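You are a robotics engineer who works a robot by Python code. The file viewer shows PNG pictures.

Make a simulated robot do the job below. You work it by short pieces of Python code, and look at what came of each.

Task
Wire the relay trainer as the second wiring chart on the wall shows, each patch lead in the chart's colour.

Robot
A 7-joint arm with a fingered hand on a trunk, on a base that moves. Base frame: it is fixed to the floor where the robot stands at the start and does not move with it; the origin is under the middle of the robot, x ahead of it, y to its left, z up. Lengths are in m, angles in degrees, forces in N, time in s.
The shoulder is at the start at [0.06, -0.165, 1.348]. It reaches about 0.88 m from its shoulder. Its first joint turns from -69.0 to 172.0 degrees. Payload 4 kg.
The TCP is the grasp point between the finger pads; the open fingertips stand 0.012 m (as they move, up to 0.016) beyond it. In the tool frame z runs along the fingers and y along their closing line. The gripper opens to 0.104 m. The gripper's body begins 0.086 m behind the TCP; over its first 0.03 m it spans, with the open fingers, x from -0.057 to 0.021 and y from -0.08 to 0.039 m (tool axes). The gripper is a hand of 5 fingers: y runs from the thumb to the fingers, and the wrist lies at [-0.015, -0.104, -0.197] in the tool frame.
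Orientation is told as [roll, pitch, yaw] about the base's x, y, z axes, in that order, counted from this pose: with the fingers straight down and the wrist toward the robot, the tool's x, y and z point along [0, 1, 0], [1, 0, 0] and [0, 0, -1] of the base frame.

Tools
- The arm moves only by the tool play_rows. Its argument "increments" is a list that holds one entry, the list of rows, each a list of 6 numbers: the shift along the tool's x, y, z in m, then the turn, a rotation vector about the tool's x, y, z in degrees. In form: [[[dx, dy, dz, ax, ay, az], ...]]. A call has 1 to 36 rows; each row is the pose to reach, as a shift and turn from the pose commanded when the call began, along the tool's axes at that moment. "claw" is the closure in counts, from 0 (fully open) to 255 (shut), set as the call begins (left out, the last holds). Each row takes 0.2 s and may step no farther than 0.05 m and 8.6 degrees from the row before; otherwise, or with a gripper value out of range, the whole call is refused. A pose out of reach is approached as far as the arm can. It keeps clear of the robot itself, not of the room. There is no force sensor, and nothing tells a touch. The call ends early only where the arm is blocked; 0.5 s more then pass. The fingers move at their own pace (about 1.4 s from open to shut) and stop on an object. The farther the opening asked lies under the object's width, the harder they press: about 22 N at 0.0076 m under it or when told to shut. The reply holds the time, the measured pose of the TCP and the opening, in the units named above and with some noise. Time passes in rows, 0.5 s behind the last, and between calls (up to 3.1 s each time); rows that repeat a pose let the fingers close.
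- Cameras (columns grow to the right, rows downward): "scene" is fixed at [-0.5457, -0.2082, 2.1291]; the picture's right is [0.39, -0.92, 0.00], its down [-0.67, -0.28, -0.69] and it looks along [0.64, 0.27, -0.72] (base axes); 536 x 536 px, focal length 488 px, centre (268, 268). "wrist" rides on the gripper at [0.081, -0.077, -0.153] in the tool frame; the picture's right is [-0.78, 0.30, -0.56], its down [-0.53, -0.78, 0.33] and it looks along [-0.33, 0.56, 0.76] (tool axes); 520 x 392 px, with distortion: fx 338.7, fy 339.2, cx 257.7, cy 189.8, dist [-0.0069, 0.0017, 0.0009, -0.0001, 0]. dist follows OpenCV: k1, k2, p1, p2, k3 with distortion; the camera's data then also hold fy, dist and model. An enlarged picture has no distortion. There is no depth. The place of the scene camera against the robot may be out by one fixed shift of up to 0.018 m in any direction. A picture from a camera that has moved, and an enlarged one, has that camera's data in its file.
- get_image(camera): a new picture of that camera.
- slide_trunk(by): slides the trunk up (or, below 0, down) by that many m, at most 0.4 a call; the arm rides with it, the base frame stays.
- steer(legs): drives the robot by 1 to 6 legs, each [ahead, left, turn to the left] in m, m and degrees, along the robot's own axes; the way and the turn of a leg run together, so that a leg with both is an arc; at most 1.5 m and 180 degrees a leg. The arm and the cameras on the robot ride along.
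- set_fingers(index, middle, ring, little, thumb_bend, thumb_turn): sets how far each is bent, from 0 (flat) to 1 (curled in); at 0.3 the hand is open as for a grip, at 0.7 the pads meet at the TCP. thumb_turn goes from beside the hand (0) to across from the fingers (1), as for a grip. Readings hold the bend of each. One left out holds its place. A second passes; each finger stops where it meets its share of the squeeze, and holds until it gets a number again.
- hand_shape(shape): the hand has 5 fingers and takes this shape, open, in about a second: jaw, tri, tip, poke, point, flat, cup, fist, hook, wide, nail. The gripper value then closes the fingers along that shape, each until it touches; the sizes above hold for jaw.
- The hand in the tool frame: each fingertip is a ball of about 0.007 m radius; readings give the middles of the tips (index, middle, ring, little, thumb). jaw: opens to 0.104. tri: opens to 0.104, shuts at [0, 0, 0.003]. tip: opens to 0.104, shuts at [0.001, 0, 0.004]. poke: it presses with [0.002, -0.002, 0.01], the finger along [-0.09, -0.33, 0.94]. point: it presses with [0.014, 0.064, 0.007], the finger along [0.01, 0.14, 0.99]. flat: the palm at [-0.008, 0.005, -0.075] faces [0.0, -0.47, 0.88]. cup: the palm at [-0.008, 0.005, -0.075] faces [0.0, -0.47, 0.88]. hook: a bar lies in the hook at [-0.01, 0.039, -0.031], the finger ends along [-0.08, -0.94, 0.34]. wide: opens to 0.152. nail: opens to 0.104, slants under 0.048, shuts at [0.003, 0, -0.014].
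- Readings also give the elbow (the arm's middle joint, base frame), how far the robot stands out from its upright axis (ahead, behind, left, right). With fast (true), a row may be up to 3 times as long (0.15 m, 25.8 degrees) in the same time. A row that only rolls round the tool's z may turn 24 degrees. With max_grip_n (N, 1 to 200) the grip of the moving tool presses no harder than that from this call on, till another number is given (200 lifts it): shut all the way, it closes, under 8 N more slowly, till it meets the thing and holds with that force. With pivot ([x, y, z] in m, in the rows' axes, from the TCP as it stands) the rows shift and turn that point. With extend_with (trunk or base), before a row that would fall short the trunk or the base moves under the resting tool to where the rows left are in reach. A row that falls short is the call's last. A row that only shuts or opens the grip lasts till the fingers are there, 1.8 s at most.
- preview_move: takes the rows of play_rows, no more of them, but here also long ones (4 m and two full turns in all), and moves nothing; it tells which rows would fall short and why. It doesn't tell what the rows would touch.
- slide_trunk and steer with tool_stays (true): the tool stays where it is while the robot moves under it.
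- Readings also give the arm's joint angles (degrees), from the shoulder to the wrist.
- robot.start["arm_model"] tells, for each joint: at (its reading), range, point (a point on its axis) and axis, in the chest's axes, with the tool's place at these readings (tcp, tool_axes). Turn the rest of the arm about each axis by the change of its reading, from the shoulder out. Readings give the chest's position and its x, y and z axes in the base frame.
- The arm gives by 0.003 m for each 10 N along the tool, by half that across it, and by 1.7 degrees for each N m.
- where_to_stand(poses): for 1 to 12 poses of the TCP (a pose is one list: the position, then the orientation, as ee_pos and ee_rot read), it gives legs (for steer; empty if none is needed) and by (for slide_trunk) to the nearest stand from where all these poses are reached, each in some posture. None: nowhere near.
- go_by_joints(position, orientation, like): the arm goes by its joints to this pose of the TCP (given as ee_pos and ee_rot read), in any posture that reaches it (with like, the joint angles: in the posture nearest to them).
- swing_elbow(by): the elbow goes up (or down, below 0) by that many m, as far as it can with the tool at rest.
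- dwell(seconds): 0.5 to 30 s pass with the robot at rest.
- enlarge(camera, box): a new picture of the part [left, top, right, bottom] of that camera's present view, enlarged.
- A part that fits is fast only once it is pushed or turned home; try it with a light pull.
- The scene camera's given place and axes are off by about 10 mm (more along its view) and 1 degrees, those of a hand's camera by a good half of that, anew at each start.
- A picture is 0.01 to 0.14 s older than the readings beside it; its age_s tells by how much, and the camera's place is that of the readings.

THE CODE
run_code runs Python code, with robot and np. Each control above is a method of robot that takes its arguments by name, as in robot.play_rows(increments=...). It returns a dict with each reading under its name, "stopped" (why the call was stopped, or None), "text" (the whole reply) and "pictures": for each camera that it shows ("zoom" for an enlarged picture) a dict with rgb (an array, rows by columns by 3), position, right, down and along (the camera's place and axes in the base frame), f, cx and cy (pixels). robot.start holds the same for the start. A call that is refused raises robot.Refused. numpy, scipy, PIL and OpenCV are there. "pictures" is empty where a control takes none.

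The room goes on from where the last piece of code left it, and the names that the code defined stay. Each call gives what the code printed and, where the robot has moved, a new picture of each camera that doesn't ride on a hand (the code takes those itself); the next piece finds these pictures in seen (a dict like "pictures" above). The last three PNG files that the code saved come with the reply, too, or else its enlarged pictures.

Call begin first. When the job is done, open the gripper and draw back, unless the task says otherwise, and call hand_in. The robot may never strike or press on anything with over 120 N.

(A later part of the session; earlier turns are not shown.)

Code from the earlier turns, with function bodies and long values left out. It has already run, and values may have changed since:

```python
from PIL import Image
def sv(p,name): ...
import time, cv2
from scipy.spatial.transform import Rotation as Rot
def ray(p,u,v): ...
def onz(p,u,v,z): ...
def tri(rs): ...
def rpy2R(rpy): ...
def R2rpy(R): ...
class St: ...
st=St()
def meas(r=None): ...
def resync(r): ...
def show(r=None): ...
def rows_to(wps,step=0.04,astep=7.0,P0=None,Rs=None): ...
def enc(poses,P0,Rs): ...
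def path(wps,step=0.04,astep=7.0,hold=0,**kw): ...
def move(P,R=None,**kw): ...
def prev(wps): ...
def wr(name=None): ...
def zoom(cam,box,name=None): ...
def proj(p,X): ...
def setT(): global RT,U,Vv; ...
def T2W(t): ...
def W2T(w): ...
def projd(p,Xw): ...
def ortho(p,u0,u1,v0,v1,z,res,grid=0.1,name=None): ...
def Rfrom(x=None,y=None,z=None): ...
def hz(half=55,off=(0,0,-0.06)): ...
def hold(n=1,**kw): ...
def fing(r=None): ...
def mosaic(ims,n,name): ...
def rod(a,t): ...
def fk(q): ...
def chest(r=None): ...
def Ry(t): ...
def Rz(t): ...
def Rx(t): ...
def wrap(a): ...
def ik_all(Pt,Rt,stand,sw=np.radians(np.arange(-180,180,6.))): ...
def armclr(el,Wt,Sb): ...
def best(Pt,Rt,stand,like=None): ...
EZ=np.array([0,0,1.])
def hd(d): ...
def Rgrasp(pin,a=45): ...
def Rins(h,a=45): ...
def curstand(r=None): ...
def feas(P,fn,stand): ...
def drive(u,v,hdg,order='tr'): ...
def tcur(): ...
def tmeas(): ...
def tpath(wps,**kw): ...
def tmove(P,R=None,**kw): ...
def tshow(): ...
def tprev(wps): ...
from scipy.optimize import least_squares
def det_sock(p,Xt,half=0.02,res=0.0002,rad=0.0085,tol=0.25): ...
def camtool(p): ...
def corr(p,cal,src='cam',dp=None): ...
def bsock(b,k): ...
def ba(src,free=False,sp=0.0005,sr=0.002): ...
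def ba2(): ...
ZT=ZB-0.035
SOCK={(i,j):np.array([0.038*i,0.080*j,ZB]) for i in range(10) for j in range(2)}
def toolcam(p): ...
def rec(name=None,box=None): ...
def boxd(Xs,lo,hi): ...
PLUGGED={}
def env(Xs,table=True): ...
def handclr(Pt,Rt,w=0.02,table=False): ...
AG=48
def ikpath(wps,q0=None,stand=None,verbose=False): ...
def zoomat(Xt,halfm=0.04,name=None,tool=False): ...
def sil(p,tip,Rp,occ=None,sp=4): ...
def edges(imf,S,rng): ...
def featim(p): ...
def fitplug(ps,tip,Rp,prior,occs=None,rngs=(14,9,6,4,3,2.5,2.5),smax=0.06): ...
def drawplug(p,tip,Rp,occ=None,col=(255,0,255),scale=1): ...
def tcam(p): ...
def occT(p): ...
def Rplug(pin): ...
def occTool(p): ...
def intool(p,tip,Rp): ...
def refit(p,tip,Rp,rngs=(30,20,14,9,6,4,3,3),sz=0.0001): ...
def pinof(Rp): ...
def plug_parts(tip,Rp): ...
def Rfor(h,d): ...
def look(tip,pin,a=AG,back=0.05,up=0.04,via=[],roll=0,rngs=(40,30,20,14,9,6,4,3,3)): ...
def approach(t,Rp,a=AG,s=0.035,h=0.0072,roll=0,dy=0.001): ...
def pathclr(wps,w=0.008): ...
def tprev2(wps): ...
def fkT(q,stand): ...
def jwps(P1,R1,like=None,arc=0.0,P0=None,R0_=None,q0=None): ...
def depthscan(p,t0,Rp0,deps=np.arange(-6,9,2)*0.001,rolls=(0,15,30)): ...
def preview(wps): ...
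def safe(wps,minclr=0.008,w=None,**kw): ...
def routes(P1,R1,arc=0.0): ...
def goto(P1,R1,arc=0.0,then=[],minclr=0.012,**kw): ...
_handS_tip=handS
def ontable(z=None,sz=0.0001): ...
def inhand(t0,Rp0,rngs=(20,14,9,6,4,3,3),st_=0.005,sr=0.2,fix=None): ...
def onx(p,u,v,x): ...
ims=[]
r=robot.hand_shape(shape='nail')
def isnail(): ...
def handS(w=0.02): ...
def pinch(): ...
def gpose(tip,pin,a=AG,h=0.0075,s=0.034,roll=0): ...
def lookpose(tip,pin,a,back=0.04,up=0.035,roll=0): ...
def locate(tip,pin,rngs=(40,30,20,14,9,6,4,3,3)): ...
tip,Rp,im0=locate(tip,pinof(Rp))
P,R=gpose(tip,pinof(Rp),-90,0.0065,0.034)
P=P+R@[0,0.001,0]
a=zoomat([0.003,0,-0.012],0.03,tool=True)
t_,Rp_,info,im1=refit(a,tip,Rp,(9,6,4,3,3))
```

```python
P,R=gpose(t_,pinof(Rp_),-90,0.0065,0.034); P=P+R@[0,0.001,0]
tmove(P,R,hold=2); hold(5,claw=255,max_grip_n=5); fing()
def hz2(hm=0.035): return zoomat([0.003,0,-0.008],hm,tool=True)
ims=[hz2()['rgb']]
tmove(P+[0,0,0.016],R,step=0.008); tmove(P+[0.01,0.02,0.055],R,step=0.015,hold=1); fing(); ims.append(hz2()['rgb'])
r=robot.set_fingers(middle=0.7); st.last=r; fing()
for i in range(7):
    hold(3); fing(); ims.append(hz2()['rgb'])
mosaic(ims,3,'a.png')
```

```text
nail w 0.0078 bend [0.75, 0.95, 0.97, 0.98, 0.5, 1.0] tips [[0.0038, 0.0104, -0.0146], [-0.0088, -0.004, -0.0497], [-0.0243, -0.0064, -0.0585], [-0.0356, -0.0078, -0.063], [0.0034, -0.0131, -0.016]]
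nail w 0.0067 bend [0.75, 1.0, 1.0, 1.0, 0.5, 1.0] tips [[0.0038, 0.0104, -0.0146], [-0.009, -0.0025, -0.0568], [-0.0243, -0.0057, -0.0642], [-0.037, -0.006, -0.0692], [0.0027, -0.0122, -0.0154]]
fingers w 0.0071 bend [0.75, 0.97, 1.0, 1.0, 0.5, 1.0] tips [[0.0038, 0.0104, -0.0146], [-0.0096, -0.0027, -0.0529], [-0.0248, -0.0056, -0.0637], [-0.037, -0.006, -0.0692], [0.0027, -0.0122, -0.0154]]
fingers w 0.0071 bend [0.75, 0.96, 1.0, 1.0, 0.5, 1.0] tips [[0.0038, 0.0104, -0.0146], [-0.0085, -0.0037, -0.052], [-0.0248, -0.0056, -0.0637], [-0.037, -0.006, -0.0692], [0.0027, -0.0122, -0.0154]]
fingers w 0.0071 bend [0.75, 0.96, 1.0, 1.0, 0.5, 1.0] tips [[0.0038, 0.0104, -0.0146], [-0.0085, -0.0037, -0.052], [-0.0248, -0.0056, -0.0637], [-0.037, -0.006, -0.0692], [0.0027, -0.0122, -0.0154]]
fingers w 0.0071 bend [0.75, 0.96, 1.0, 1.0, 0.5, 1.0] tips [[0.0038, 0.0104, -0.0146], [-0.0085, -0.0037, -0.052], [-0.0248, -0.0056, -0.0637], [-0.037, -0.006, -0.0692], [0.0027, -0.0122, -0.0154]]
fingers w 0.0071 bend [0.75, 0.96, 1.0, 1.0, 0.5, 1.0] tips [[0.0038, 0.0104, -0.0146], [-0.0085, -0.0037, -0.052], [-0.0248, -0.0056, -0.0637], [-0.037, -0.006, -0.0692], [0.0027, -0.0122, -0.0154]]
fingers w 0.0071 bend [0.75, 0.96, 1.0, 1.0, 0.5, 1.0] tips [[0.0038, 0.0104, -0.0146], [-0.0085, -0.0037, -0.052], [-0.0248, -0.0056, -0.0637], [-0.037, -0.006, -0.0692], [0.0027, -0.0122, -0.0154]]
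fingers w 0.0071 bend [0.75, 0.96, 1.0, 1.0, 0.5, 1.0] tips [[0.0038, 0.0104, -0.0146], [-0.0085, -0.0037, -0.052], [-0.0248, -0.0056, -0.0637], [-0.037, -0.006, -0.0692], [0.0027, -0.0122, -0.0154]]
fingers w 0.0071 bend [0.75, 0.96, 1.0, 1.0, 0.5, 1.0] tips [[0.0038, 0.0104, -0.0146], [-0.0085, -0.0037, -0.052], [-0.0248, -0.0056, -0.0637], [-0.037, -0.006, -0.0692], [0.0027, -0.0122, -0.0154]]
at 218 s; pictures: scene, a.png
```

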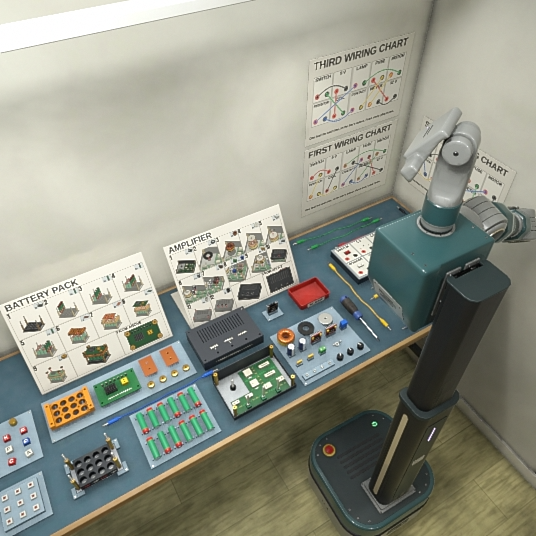

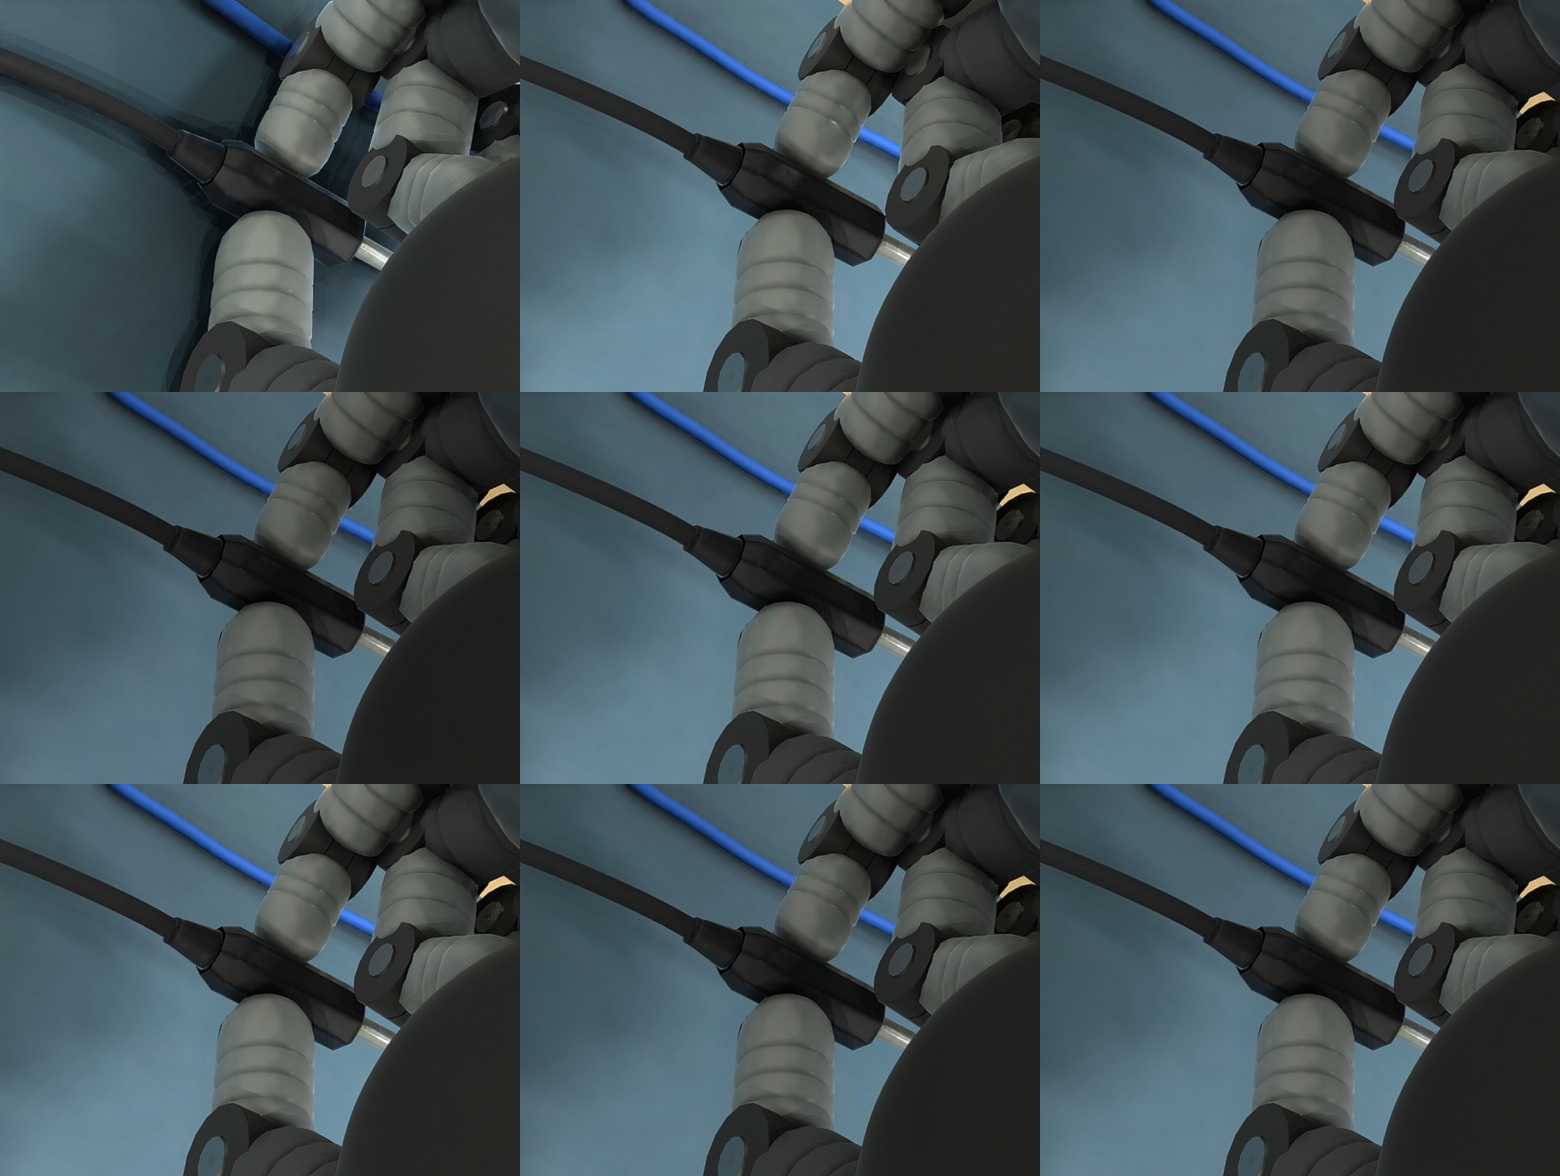

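```python
ims=[]
def f2(): 
    r=st.last; print(r['grip_width'],r['bend'],[np.round(np.array(r['fingertips'][i])*1000,1).tolist() for i in (0,1,2,4)])
for i in range(9):
    r=robot.set_fingers(middle=0.72,ring=0.72); st.last=r; f2()
    ims.append(hz2()['rgb'])
mosaic(ims[3:],3,'a.png')
```

```text
0.0071 [0.75, 0.94, 0.98, 1.0, 0.5, 1.0] [[3.8, 10.4, -14.6], [-8.7, -4.0, -48.3], [-24.9, -4.9, -59.5], [2.7, -12.2, -15.4]]
0.007 [0.75, 0.91, 0.95, 1.0, 0.5, 1.0] [[3.8, 10.4, -14.6], [-9.8, -3.1, -43.8], [-26.5, -4.7, -55.2], [2.7, -12.2, -15.4]]
0.007 [0.75, 0.89, 0.92, 1.0, 0.5, 1.0] [[3.8, 10.4, -14.6], [-8.9, -3.8, -41.0], [-25.0, -6.1, -50.7], [2.7, -12.2, -15.4]]
0.007 [0.75, 0.88, 0.9, 1.0, 0.5, 1.0] [[3.8, 10.4, -14.6], [-9.4, -5.3, -38.5], [-24.2, -4.6, -46.8], [2.7, -12.2, -15.4]]
0.007 [0.75, 0.87, 0.88, 1.0, 0.5, 1.0] [[3.8, 10.4, -14.6], [-8.8, -6.0, -35.1], [-24.8, -6.4, -44.3], [2.7, -12.2, -15.4]]
0.0071 [0.75, 0.85, 0.87, 1.0, 0.5, 1.0] [[3.8, 10.4, -14.6], [-10.0, -4.2, -31.0], [-25.8, -7.0, -41.9], [2.7, -12.2, -15.4]]
0.007 [0.75, 0.82, 0.86, 1.0, 0.5, 1.0] [[3.8, 10.4, -14.6], [-10.2, -2.5, -26.9], [-24.3, -7.2, -38.3], [2.7, -12.2, -15.4]]
0.007 [0.75, 0.83, 0.85, 1.0, 0.5, 1.0] [[3.2, 9.0, -14.5], [-8.8, -4.4, -25.8], [-24.5, -8.6, -35.0], [2.7, -12.2, -15.4]]
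0.0071 [0.75, 0.81, 0.84, 1.0, 0.5, 1.0] [[3.2, 9.0, -14.5], [-10.4, -1.4, -23.3], [-24.6, -7.5, -32.7], [2.7, -12.2, -15.4]]
at 227 s; pictures: scene, a.png
```

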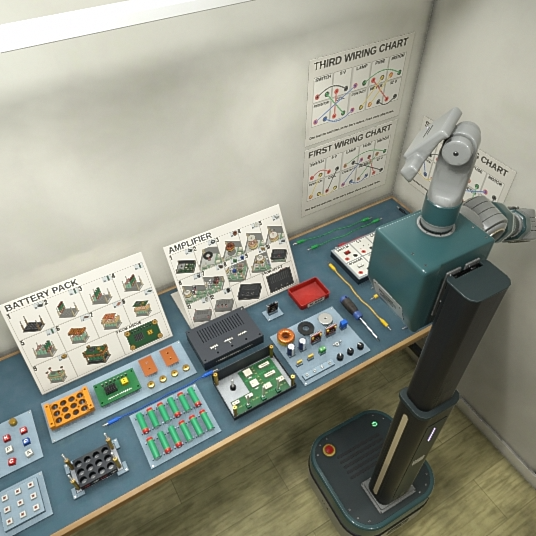

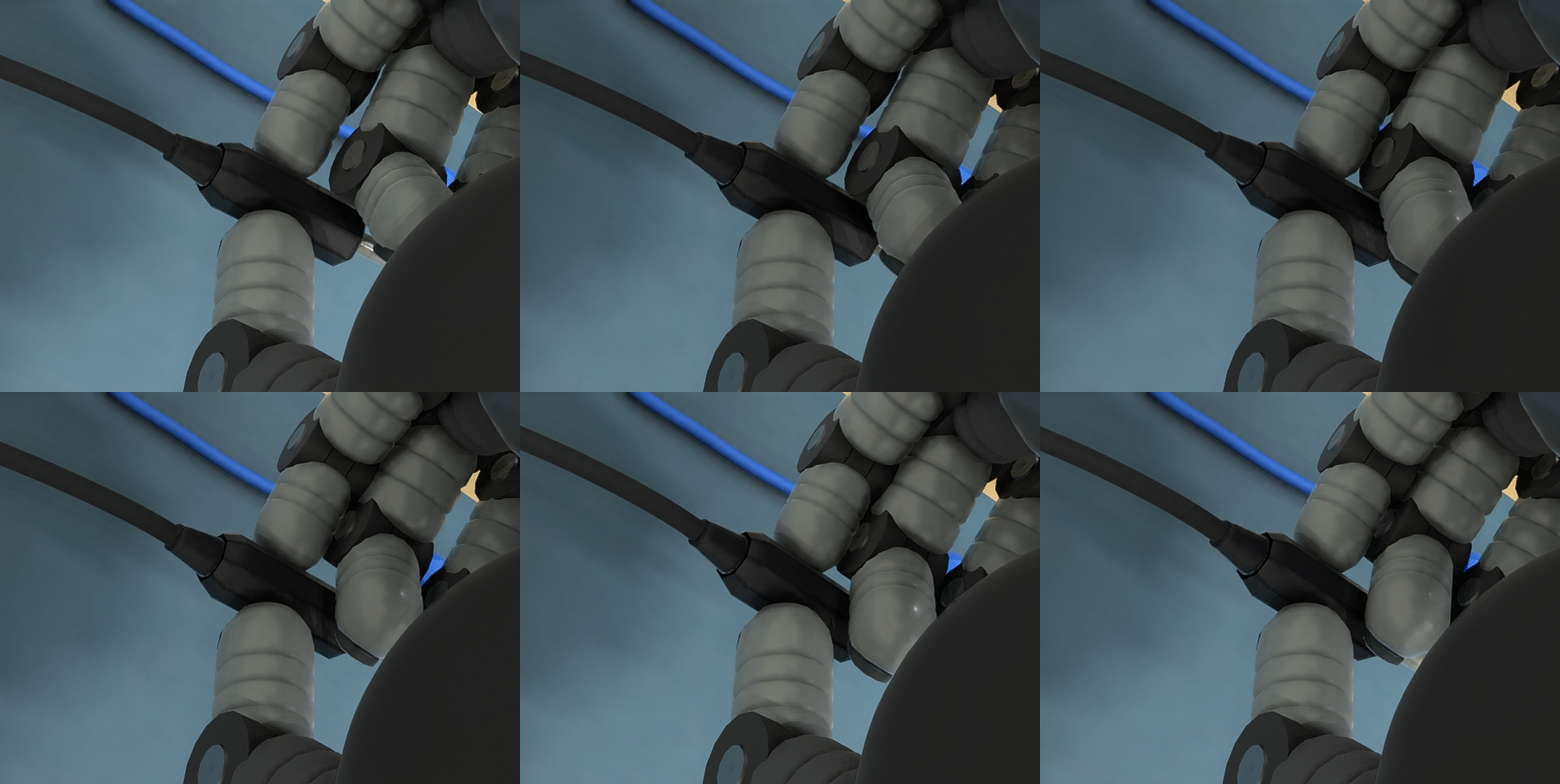

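```python
ims=[]
for i in range(6):
    r=robot.set_fingers(middle=0.70,ring=0.72); st.last=r; f2()
    ims.append(hz2()['rgb'])
mosaic(ims,3,'a.png')
```

```text
0.0063 [0.75, 0.78, 0.83, 1.0, 0.5, 1.0] [[3.8, 8.9, -13.4], [-11.0, 3.1, -20.0], [-24.7, -8.5, -30.2], [2.7, -12.2, -15.4]]
0.006 [0.75, 0.78, 0.82, 1.0, 0.5, 1.0] [[2.7, 8.7, -14.4], [-11.1, 2.8, -18.3], [-25.1, -8.3, -27.9], [2.7, -12.0, -14.9]]
0.006 [0.75, 0.77, 0.81, 1.0, 0.5, 1.0] [[2.7, 8.7, -14.4], [-10.6, 3.2, -17.3], [-24.6, -7.5, -23.7], [2.7, -12.0, -14.9]]
0.0059 [0.75, 0.77, 0.8, 1.0, 0.5, 1.0] [[2.7, 8.7, -14.4], [-11.4, 3.5, -16.0], [-24.8, -6.8, -22.0], [2.7, -12.0, -14.9]]
0.0 [0.76, 0.77, 0.78, 1.0, 1.0, 1.0] [[4.6, 5.9, -14.8], [-10.9, 0.1, -14.6], [-25.2, -6.0, -17.8], [3.2, -8.9, -15.1]]
0.0 [0.76, 0.77, 0.77, 1.0, 1.0, 1.0] [[4.4, 6.6, -14.6], [-10.3, -3.3, -13.5], [-26.1, -5.5, -14.9], [3.2, -8.9, -15.1]]
at 233 s; pictures: scene, a.png
```

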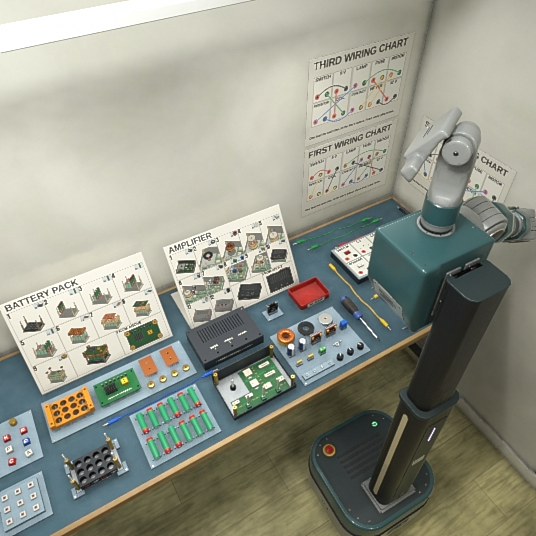

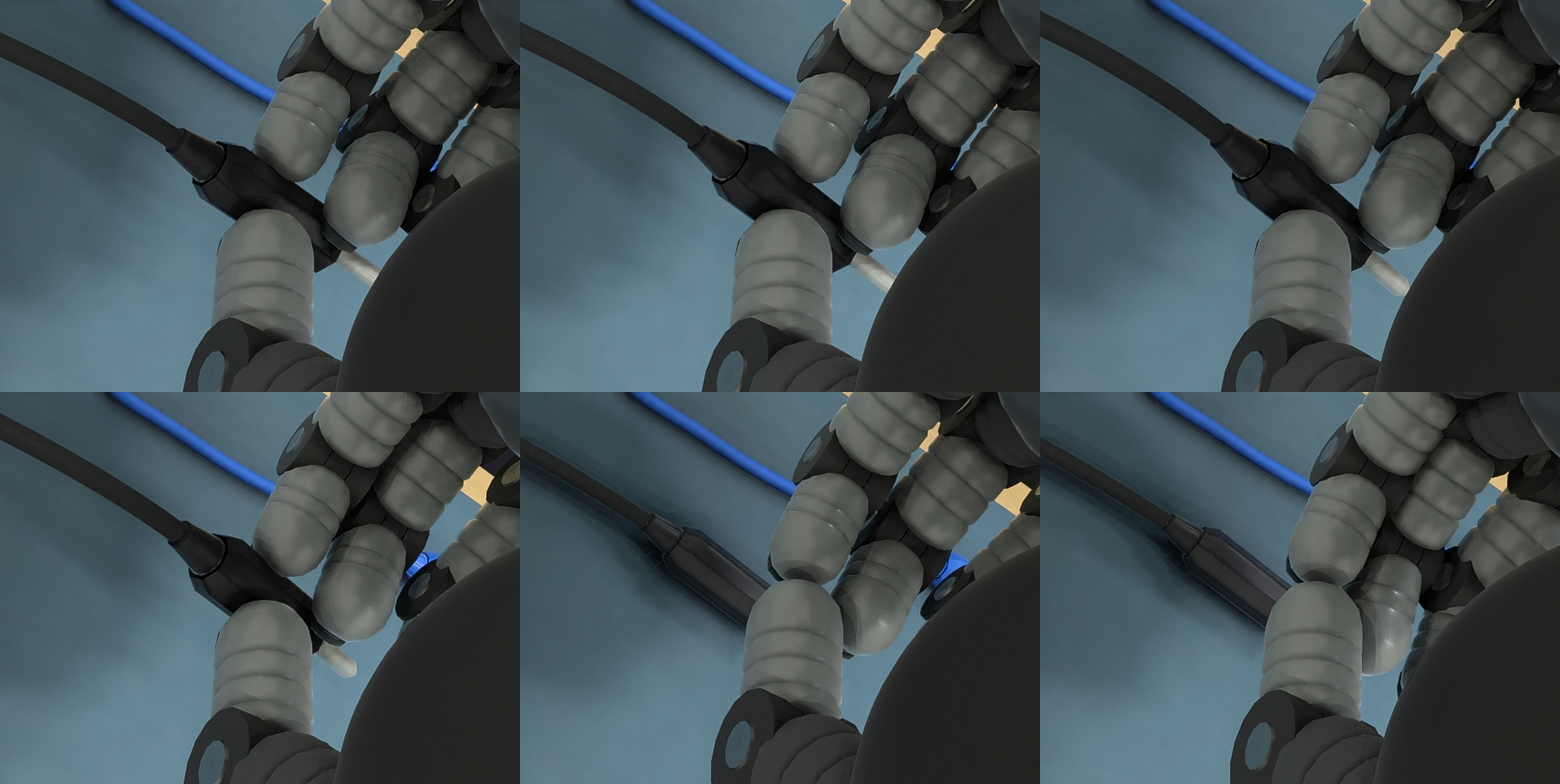

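```python
r=robot.hand_shape(shape='nail'); st.last=r; hold(5,claw=200,max_grip_n=12); fing()
P,R=lookpose([0.058,-0.20],181,65,back=0.045,up=0.05)
print(goto(P,R,arc=0.05,hold=2)); tshow()
p=rec('a.png')
ortho(p,-0.02,0.16,-0.27,-0.13,ZT+0.0055,0.0003,grid=0.02,name='b.png');
```

```text
nail w 0.0225 bend [0.72, 0.93, 0.95, 0.96, 0.5, 1.0] tips [[0.0027, 0.0188, -0.014], [-0.0099, -0.0038, -0.0472], [-0.0246, -0.0067, -0.0551], [-0.0371, -0.0083, -0.0606], [0.0023, -0.0188, -0.0153]]
True
t 243.4 T [ 0.1325 -0.1981  0.8433] cmd-meas mm [ 0.9 -0.6 -0.1] deg [ 0.1 -0.3 -0.4] w 0.0225 q [-10.6, 88.8, -67.2, 110.2, 83.9, 24.5, 9.0] elbT [ 0.326 -0.368  1.314]
at 243 s; pictures: scene, a.png, b.png
```

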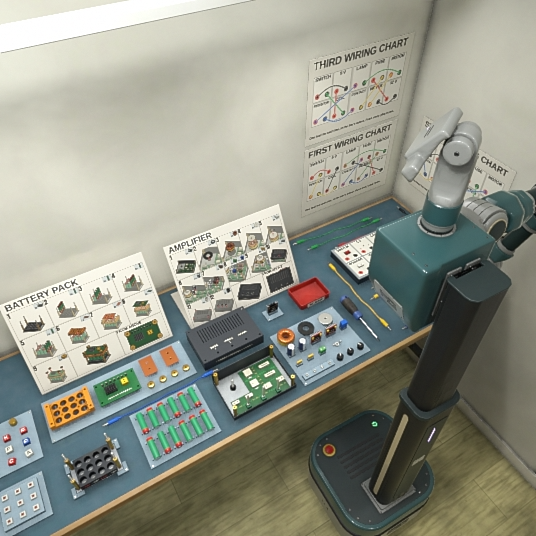

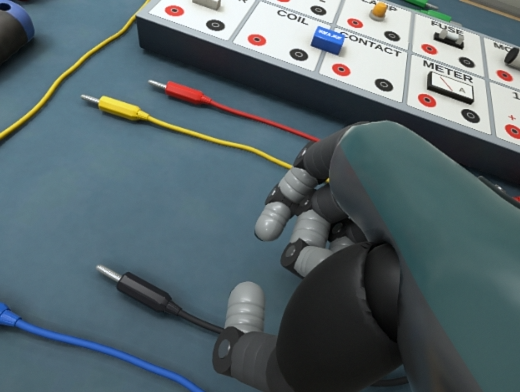

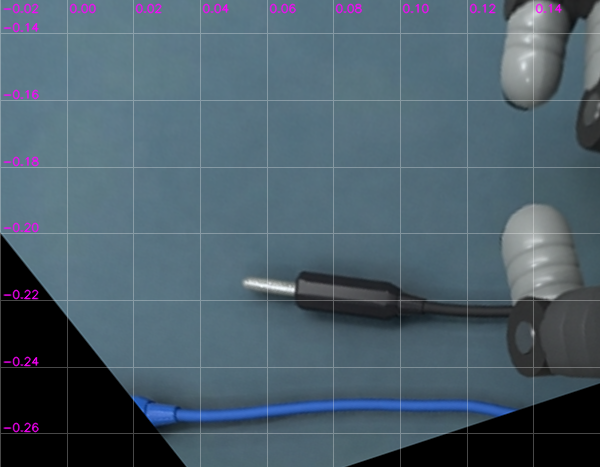

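```python
def grab(tip,pin,a=65,s=0.038,h=0.0068,F=5,roll=0,lift=0.02):
    tip,Rp,im0=locate(tip,pin)
    P,R=gpose(tip,pinof(Rp),a,h,s,roll); P=P+R@[0,0.001,0]
    tpath([(P+[0,0,0.025],R),(P+[0,0,0.005],R)],step=0.015,hold=2)
    p=zoomat(pinch()+0.008*(R.T@Rp[:,2]),0.03,tool=True); tip,Rp,info,im1=refit(p,tip,Rp,(12,9,6,4,3,3)); print('near',tip,round(pinof(Rp),1),info)
    P,R=gpose(tip,pinof(Rp),a,h,s,roll); P=P+R@[0,0.001,0]
    tmove(P,R,hold=2); tshow()
    hold(6,claw=255,max_grip_n=F); f2()
    tl,Rl=R.T@(tip+[0,0,0.001]-P),R.T@Rp
    tl,Rl,im2=inhand(tl,Rl,st_=0.001,sr=0.04)
    tmove(P+[0,0,lift],R,step=0.008,hold=2); f2()
    tl,Rl,im3=inhand(tl,Rl,st_=0.001,sr=0.04)
    return tl,Rl,[im0,im1,im2,im3]
tl,Rl,ims=grab([0.053,-0.2145],172)
for i in range(2):
    hold(15); f2(); tl,Rl,im=inhand(tl,Rl,st_=0.001,sr=0.04); ims.append(im)
mosaic(ims,3,'a.png')
```

```text
look [ 0.0533 -0.2148  0.8055] 172.5 {'n': 162, 'inl': 0.72, 'med': 0.19}
near [ 0.0534 -0.2141  0.8055] 172.3 {'n': 176, 'inl': 0.88, 'med': 0.25}
t 246.1 T [ 0.0866 -0.2197  0.7935] cmd-meas mm [ 1.  2. -1.] deg [ 0.2 -0.2 -0.6] w 0.0226 q [-13.3, 77.1, -68.9, 108.8, 105.1, 31.7, -12.9] elbT [ 0.313 -0.385  1.25 ] 
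0.0062 [0.75, 0.97, 0.99, 1.0, 0.5, 1.0] [[3.9, 9.4, -13.0], [-9.4, -3.7, -53.5], [-24.8, -7.1, -61.3], [3.4, -12.3, -15.2]]
tip [36.8 -3.7  3.8] dy -0.036 a 64.5 s 37.7 off up,y -1.9 -0.9 gap 21.8 w 0.0062 {'n': 168, 'inl': 0.91, 'med': 0.18}
0.0053 [0.75, 0.97, 0.99, 1.0, 0.5, 1.0] [[3.9, 9.4, -13.0], [-9.4, -4.3, -53.8], [-24.8, -6.0, -61.4], [3.4, -12.3, -15.2]]
tip [36.6 -3.7  4. ] dy -0.038 a 64.4 s 37.6 off up,y -2.1 -0.8 gap 21.8 w 0.0053 {'n': 170, 'inl': 0.85, 'med': 0.26}
0.0048 [0.75, 0.97, 0.99, 1.0, 0.5, 1.0] [[3.0, 7.9, -12.7], [-8.4, -3.9, -53.3], [-24.8, -6.0, -61.4], [2.8, -14.3, -13.4]]
tip [36.9 -4.4  4.1] dy -0.04 a 65.0 s 38.1 off up,y -1.2 0.4 gap 22.2 w 0.0048 {'n': 170, 'inl': 0.85, 'med': 0.14}
0.0061 [0.75, 0.97, 0.99, 1.0, 0.5, 1.0] [[4.5, 9.3, -13.8], [-8.4, -3.9, -53.3], [-24.8, -6.0, -61.4], [2.6, -13.8, -14.8]]
tip [36.5 -3.4  3.7] dy -0.029 a 64.5 s 37.5 off up,y -2.1 -0.0 gap 23.2 w 0.0061 {'n': 172, 'inl': 0.85, 'med': 0.17}
at 255 s; pictures: scene, a.png
```

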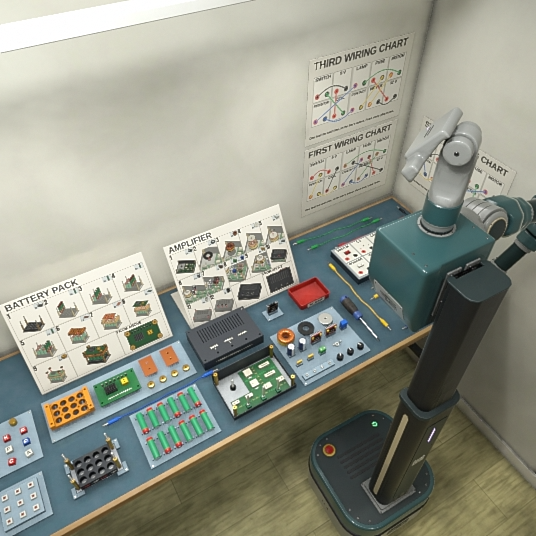

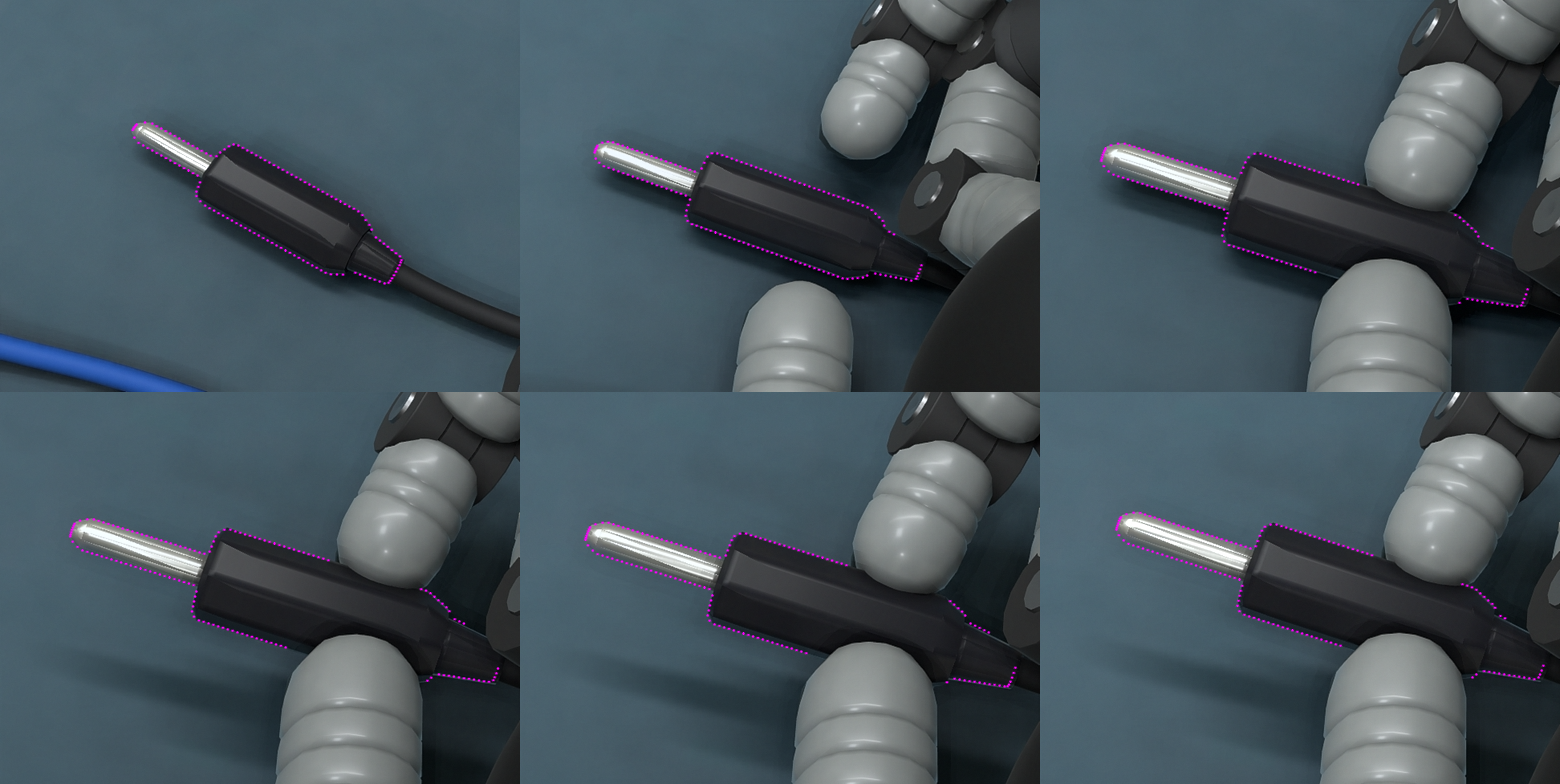

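```python
r=robot.set_fingers(little=1.0); st.last=r; f2()
P0,R0c=tcur(); tmove([0.02,-0.19,P0[2]+0.01],R0c,step=0.02)
Ri=Rfor(40,Rl[:,2]); Pi=SOCK[9,1]+[0,0,0.045]-Ri@tl
print(handclr(Pi-[0,0,0.045+0.008],Ri,0.01).min())
tmove([0.08,-0.17,0.90],R0c,step=0.03)
ok=goto([0.22,-0.08,0.925],Ri,then=[(Pi,Ri)],step=0.025,astep=6,hold=2); tshow(); f2()
tl,Rl,im=inhand(tl,Rl,st_=0.001,sr=0.04); Image.fromarray(im).save('b.png')
p=rec('a.png')
```

```text
0.0074 [0.75, 0.97, 0.99, 1.0, 0.5, 1.0] [[2.7, 8.7, -12.9], [-8.4, -3.9, -53.3], [-24.8, -6.0, -61.4], [2.6, -13.8, -14.8]]
0.02285473173900044
t 266.3 T [0.3479 0.0904 0.9129] cmd-meas mm [ 2.1 -0.7  1.8] deg [ 0.2 -0.6 -0.3] w 0.0072 q [10.0, 72.6, -52.4, 85.0, 114.2, 27.9, -104.9] elbT [ 0.308 -0.34   1.229] 
0.0072 [0.75, 0.97, 0.99, 1.0, 0.5, 1.0] [[2.7, 8.7, -12.9], [-8.4, -3.9, -53.3], [-24.8, -6.0, -61.4], [4.0, -12.8, -14.5]]
tip [36.3 -1.1  5.7] dy 0.023 a 64.0 s 38.1 off up,y -2.9 0.1 gap 21.6 w 0.0072 {'n': 166, 'inl': 0.92, 'med': 0.19}
at 266 s; pictures: scene, b.png, a.png
```

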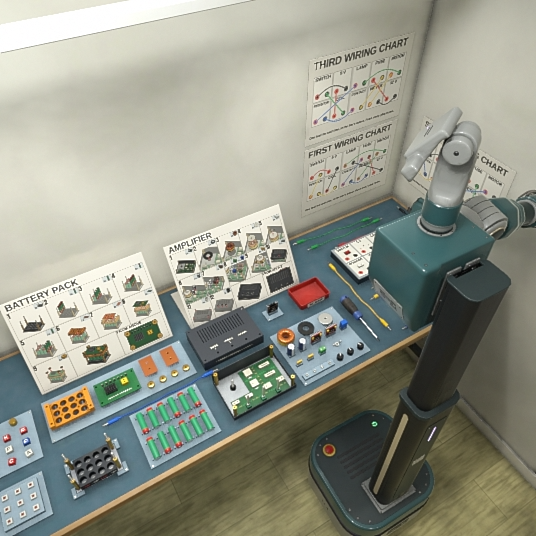

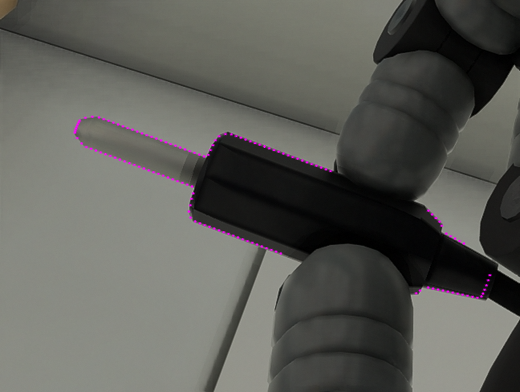

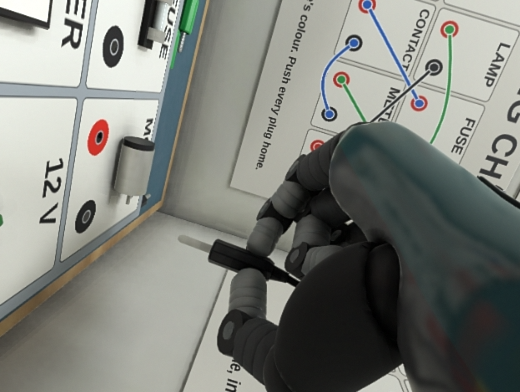

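```python
def pnp(p,keys=None,verbose=True):
    ob=[]
    for k,Xs in SOCK.items():
        if k in PLUGGED or (keys and k not in keys): continue
        if np.linalg.norm(W2T(p['position'])-Xs)>0.33: continue
        d=det_sock(p,Xs,half=0.016,rad=0.0083,tol=0.2)
        if d is not None and np.linalg.norm(d[1]-Xs)<0.008: ob.append((k,d[0]))
    if not ob: print('pnp: none'); return np.zeros(3),np.eye(3)
    Pc=W2T(p['Pc']); q0=tcam(p); Xs=np.array([SOCK[k] for k,_ in ob]); px=np.array([x for _,x in ob])
    def cam(x):
        q=dict(q0); D=Rot.from_rotvec(x[3:]).as_matrix(); q['position']=Pc+x[:3]+D@(q0['position']-Pc)
        for k in('right','down','along'): q[k]=D@q0[k]
        return q
    def f(x): return np.r_[((projd(cam(x),Xs)-px)/0.15).ravel(),x[:3]/0.0015,x[3:]/0.006]
    s=least_squares(f,np.zeros(6),x_scale=0.001,loss='soft_l1',f_scale=2); x=s.x
    if verbose: print('pnp',[k for k,_ in ob],'d mm',np.round(x[:3]*1000,1),'deg',np.round(np.degrees(x[3:]),2),'res',np.abs(s.fun[:-6]*0.15).max().round(2))
    return x[:3],Rot.from_rotvec(x[3:]).as_matrix()
def fixcam(p,dP,dR):
    q=tcam(p); Pc=W2T(p['Pc']); q['position']=Pc+dP+dR@(q['position']-Pc)
    for k in('right','down','along'): q[k]=dR@q[k]
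    return q
def upright(q,Xc,half=0.03,n=520,marks=[]):
    o=np.array(q['position']); a=np.array(Xc)-o; d=np.linalg.norm(a); a/=d; r=np.cross(a,EZ); r/=np.linalg.norm(r); dn=np.cross(a,r)
    f=n/2*d/half; g=(np.arange(n)-n/2)/f; Xg=o+a+g[None,:,None]*r+g[:,None,None]*dn
    m=projd(q,Xg).astype(np.float32); im=cv2.remap(q['rgb'],m[...,0],m[...,1],cv2.INTER_CUBIC)
    lo=np.percentile(im,99); im=np.clip(im.astype(float)*min(2.0,235/max(lo,1)),0,255).astype(np.uint8)
    v=dict(position=o,right=r,down=dn,along=a,f=f,cx=n/2,cy=n/2,rgb=im)
    for X,col in marks:
        c=projd(v,[X])[0]; cv2.drawMarker(im,(int(round(c[0])),int(round(c[1]))),col,cv2.MARKER_CROSS,9,1)
    return v
def tipT(tl,dP=0,dR=np.eye(3)):
    P,R=tcur(); return P+dP+dR@R@tl
def place(k,hgt,h,off=np.zeros(3),**kw):
    R=st.dR.T@Rfor(h,Rl[:,2]) if h is not None else tcur()[1]
    P=SOCK[k]+off+[0,0,hgt]-st.dP-st.dR@R@tl
    return tmove(P,R,**kw)
def sockview(k,half=0.024):
    p=zoomat(SOCK[k]+[0,0,0.012],half); q=fixcam(p,st.dP,st.dR)
    return upright(q,SOCK[k]+[0,0,0.012],half,marks=[(SOCK[k],(0,255,0)),(tipT(tl,st.dP,st.dR),(255,0,255))]),p
st.dP,st.dR=pnp(p)
place((9,1),0.02,40,step=0.01,hold=2); p=rec(); st.dP,st.dR=pnp(p)
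tl,Rl,im=inhand(tl,Rl,st_=0.001,sr=0.04)
place((9,1),0.004,40,step=0.008,hold=2); tshow(); v,pz=sockview((9,1))
Image.fromarray(v['rgb']).save('a.png'); rec('b.png');
```

```text
pnp [(7, 1), (8, 1), (9, 1)] d mm [-1.   2.4 -1.1] deg [ 0.15  0.31 -0.02] res 0.06
pnp [(7, 1), (8, 1), (9, 1)] d mm [-0.8  2.4 -1.1] deg [0.1  0.06 0.06] res 0.05
tip [36.7 -1.3  5.1] dy 0.019 a 65.0 s 38.1 off up,y -2.9 0.0 gap 21.6 w 0.0072 {'n': 167, 'inl': 0.9, 'med': 0.2}
t 268.2 T [0.3478 0.0872 0.8758] cmd-meas mm [ 2.1 -1.  -0.4] deg [ 0.2 -0.1 -0.4] w 0.0072 q [12.0, 68.0, -56.1, 79.3, 111.5, 28.4, -105.8] elbT [ 0.295 -0.331  1.205]
at 268 s; pictures: scene, a.png, b.png
```

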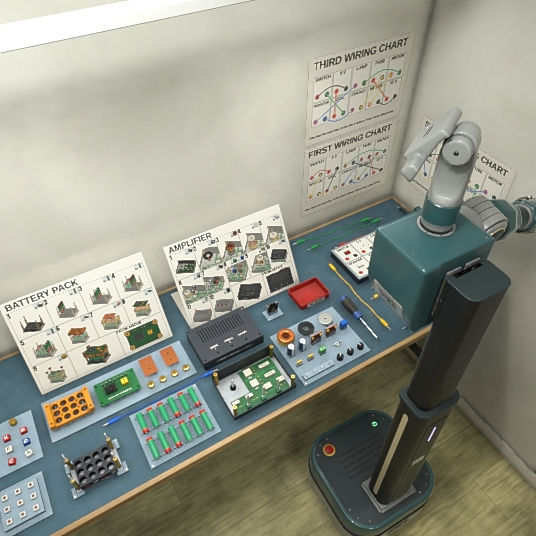

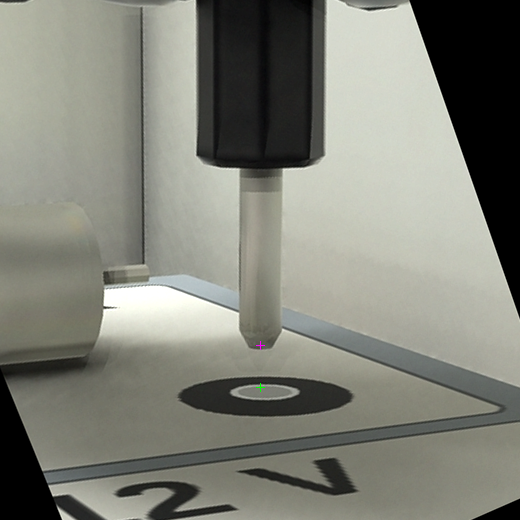

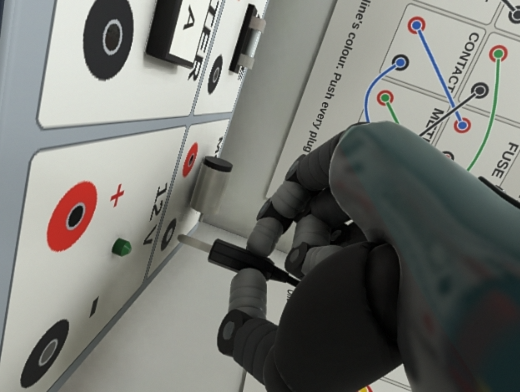

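```python
p=rec(); st.dP,st.dR=pnp(p)
place((9,1),0.002,40,hold=2); v,pz=sockview((9,1)); ims=[v['rgb']]
for hg in (0.0,-0.002,-0.004):
    place((9,1),hg,40,hold=2); tshow(); f2(); v,pz=sockview((9,1)); ims.append(v['rgb'])
mosaic([i[60:480,100:420] for i in ims],4,'a.png')
```

```text
pnp [(7, 1), (8, 0), (9, 1)] d mm [-1.3  2.4 -0.1] deg [-0.25  0.06  0.3 ] res 0.03
t 269.6 T [0.3477 0.0871 0.8682] cmd-meas mm [ 2.6 -0.9  2.2] deg [ 0.1  0.  -0.1] w 0.0072 q [12.0, 66.8, -56.1, 78.0, 110.6, 29.0, -105.4] elbT [ 0.295 -0.327  1.196] 
0.0072 [0.75, 0.97, 0.99, 1.0, 0.5, 1.0] [[2.7, 8.7, -12.9], [-8.4, -3.9, -53.3], [-24.8, -6.0, -61.4], [4.0, -12.8, -14.5]]
t 270.3 T [0.3478 0.0872 0.869 ] cmd-meas mm [ 2.6 -1.  -0.6] deg [ 0.1  0.  -0.1] w 0.0072 q [12.0, 66.6, -56.1, 77.6, 110.2, 28.9, -105.1] elbT [ 0.295 -0.328  1.195] 
0.0072 [0.75, 0.97, 0.99, 1.0, 0.5, 1.0] [[2.7, 8.7, -12.9], [-8.4, -3.9, -53.3], [-24.8, -6.0, -61.4], [4.0, -12.8, -14.5]]
t 271.0 T [0.3483 0.0849 0.8657] cmd-meas mm [2.1 1.3 0.7] deg [ 0.1  0.  -0.1] w 0.0072 q [11.9, 66.5, -56.1, 77.4, 109.8, 28.9, -104.7] elbT [ 0.295 -0.328  1.195] 
0.0072 [0.75, 0.97, 0.99, 1.0, 0.5, 1.0] [[2.7, 8.7, -12.9], [-8.4, -3.9, -53.3], [-24.8, -6.0, -61.4], [4.0, -12.8, -14.5]]
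at 271 s; pictures: scene, a.png
```

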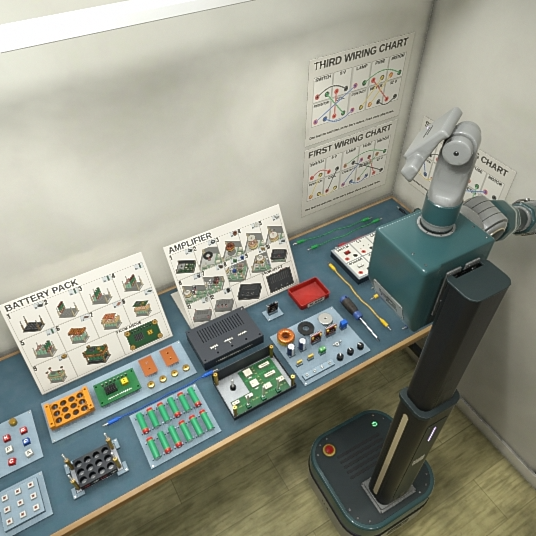

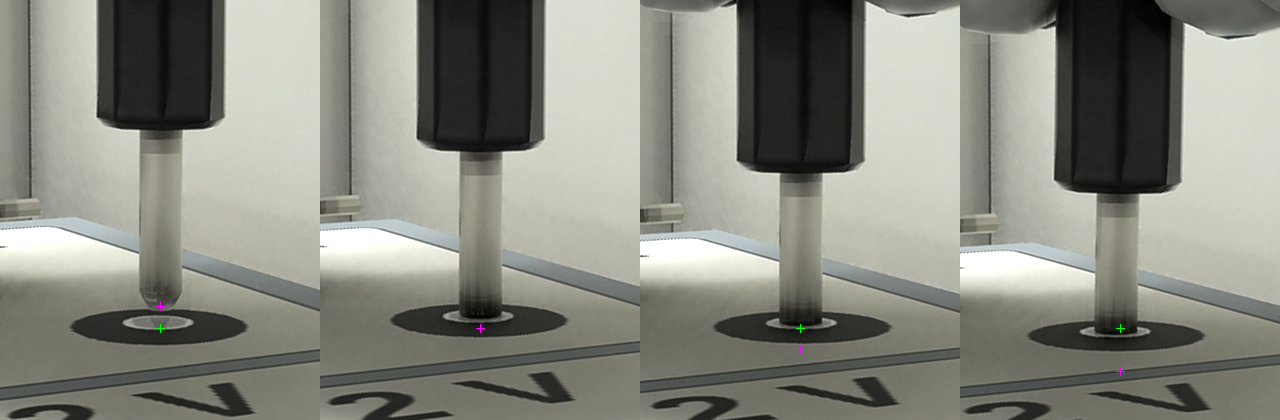

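```python
ims=[]
for hg in (-0.007,-0.010,-0.013,-0.016):
    place((9,1),hg,40,step=0.0015,hold=2); tshow(); f2(); v,pz=sockview((9,1),0.03); ims.append(v['rgb'])
mosaic([i[0:440,60:460] for i in ims],4,'a.png')
```

```text
t 272.0 T [0.3485 0.0859 0.8639] cmd-meas mm [ 1.9  0.3 -0.5] deg [ 0.2 -0.1 -0.2] w 0.0071 q [12.0, 65.9, -56.1, 76.6, 109.1, 28.8, -104.1] elbT [ 0.288 -0.33   1.195] 
0.0071 [0.75, 0.97, 0.99, 1.0, 0.5, 1.0] [[2.7, 8.7, -12.9], [-8.4, -3.9, -53.3], [-24.8, -6.0, -61.4], [3.3, -13.1, -14.8]]
t 272.9 T [0.3476 0.0857 0.8593] cmd-meas mm [2.8 0.5 1.1] deg [ 0.3 -0.1 -0. ] w 0.0067 q [12.1, 65.4, -56.2, 75.9, 108.4, 28.8, -103.7] elbT [ 0.286 -0.327  1.191] 
0.0067 [0.75, 0.97, 0.99, 1.0, 0.5, 1.0] [[4.6, 9.3, -13.4], [-8.4, -3.9, -53.3], [-24.8, -6.0, -61.4], [3.3, -13.1, -14.8]]
t 273.8 T [0.3483 0.0866 0.8577] cmd-meas mm [ 2.1 -0.4 -0.3] deg [ 0.2 -0.  -0. ] w 0.0067 q [12.0, 64.9, -56.2, 75.3, 107.5, 28.8, -102.9] elbT [ 0.288 -0.327  1.188] 
0.0067 [0.75, 0.97, 0.99, 1.0, 0.5, 1.0] [[4.6, 9.3, -13.4], [-8.4, -3.9, -53.3], [-24.8, -6.0, -61.4], [3.3, -13.1, -14.8]]
t 274.7 T [0.3484 0.0859 0.8545] cmd-meas mm [ 2.   0.2 -0.1] deg [ 0.2 -0.  -0. ] w 0.0066 q [12.1, 64.5, -56.3, 74.6, 106.7, 28.8, -102.2] elbT [ 0.284 -0.328  1.185] 
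0.0066 [0.75, 0.97, 0.99, 1.0, 0.5, 1.0] [[4.4, 7.7, -13.7], [-8.4, -3.9, -53.3], [-24.8, -6.0, -61.4], [3.3, -13.1, -14.8]]
at 275 s; pictures: scene, a.png
```

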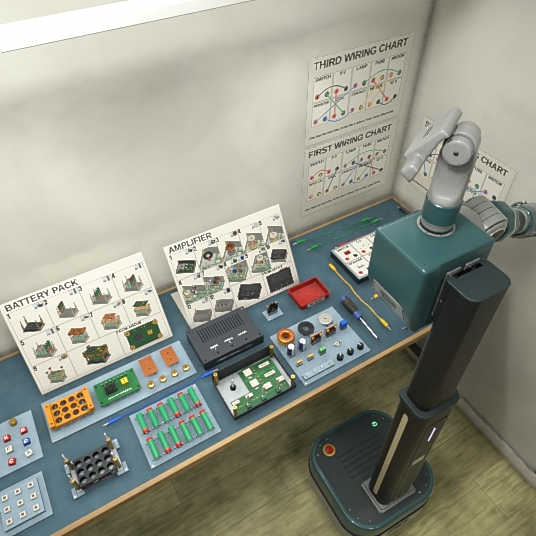

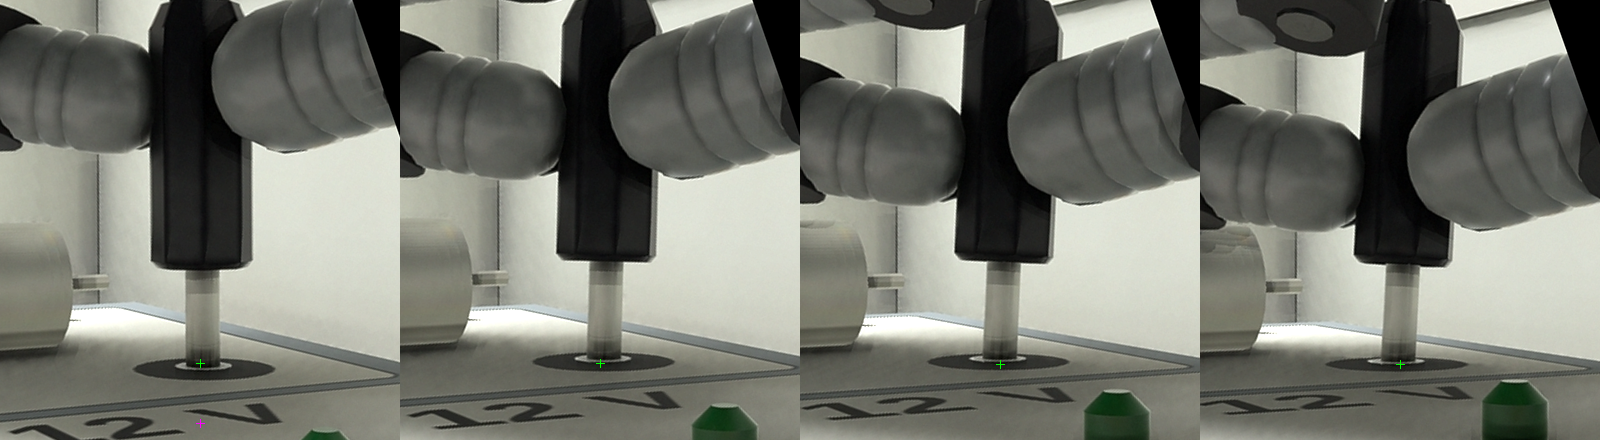

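```python
ims=[]
hold(3,claw=220); f2(); v,pz=sockview((9,1),0.03); ims.append(v['rgb'])
place((9,1),-0.005,40,step=0.004,hold=1); v,pz=sockview((9,1),0.03); ims.append(v['rgb'])
hold(4,claw=255,max_grip_n=18); f2(); v,pz=sockview((9,1),0.03); ims.append(v['rgb'])
place((9,1),-0.011,40,step=0.003,hold=1); tshow(); f2(); v,pz=sockview((9,1),0.03); ims.append(v['rgb'])
mosaic([i[0:440,60:460] for i in ims],4,'a.png')
```

```text
0.0151 [0.73, 0.93, 0.95, 0.97, 0.5, 1.0] [[3.3, 15.4, -14.0], [-8.0, -4.3, -48.0], [-24.8, -7.2, -56.6], [2.9, -14.6, -16.4]]
0.0067 [0.75, 1.0, 1.0, 1.0, 0.5, 1.0] [[3.2, 8.1, -14.1], [-7.6, -3.1, -57.4], [-24.9, -7.3, -63.9], [2.7, -11.1, -15.8]]
t 280.0 T [0.3489 0.0868 0.8616] cmd-meas mm [ 1.5 -0.6 -2.2] deg [ 0.1  0.2 -0. ] w 0.0055 q [12.0, 65.3, -55.9, 75.6, 107.8, 28.7, -103.2] elbT [ 0.289 -0.327  1.192] 
0.0055 [0.75, 1.0, 1.0, 1.0, 0.5, 1.0] [[4.0, 9.0, -13.4], [-7.7, -1.8, -57.8], [-24.7, -3.7, -65.3], [1.8, -11.3, -15.4]]
at 280 s; pictures: scene, a.png
```

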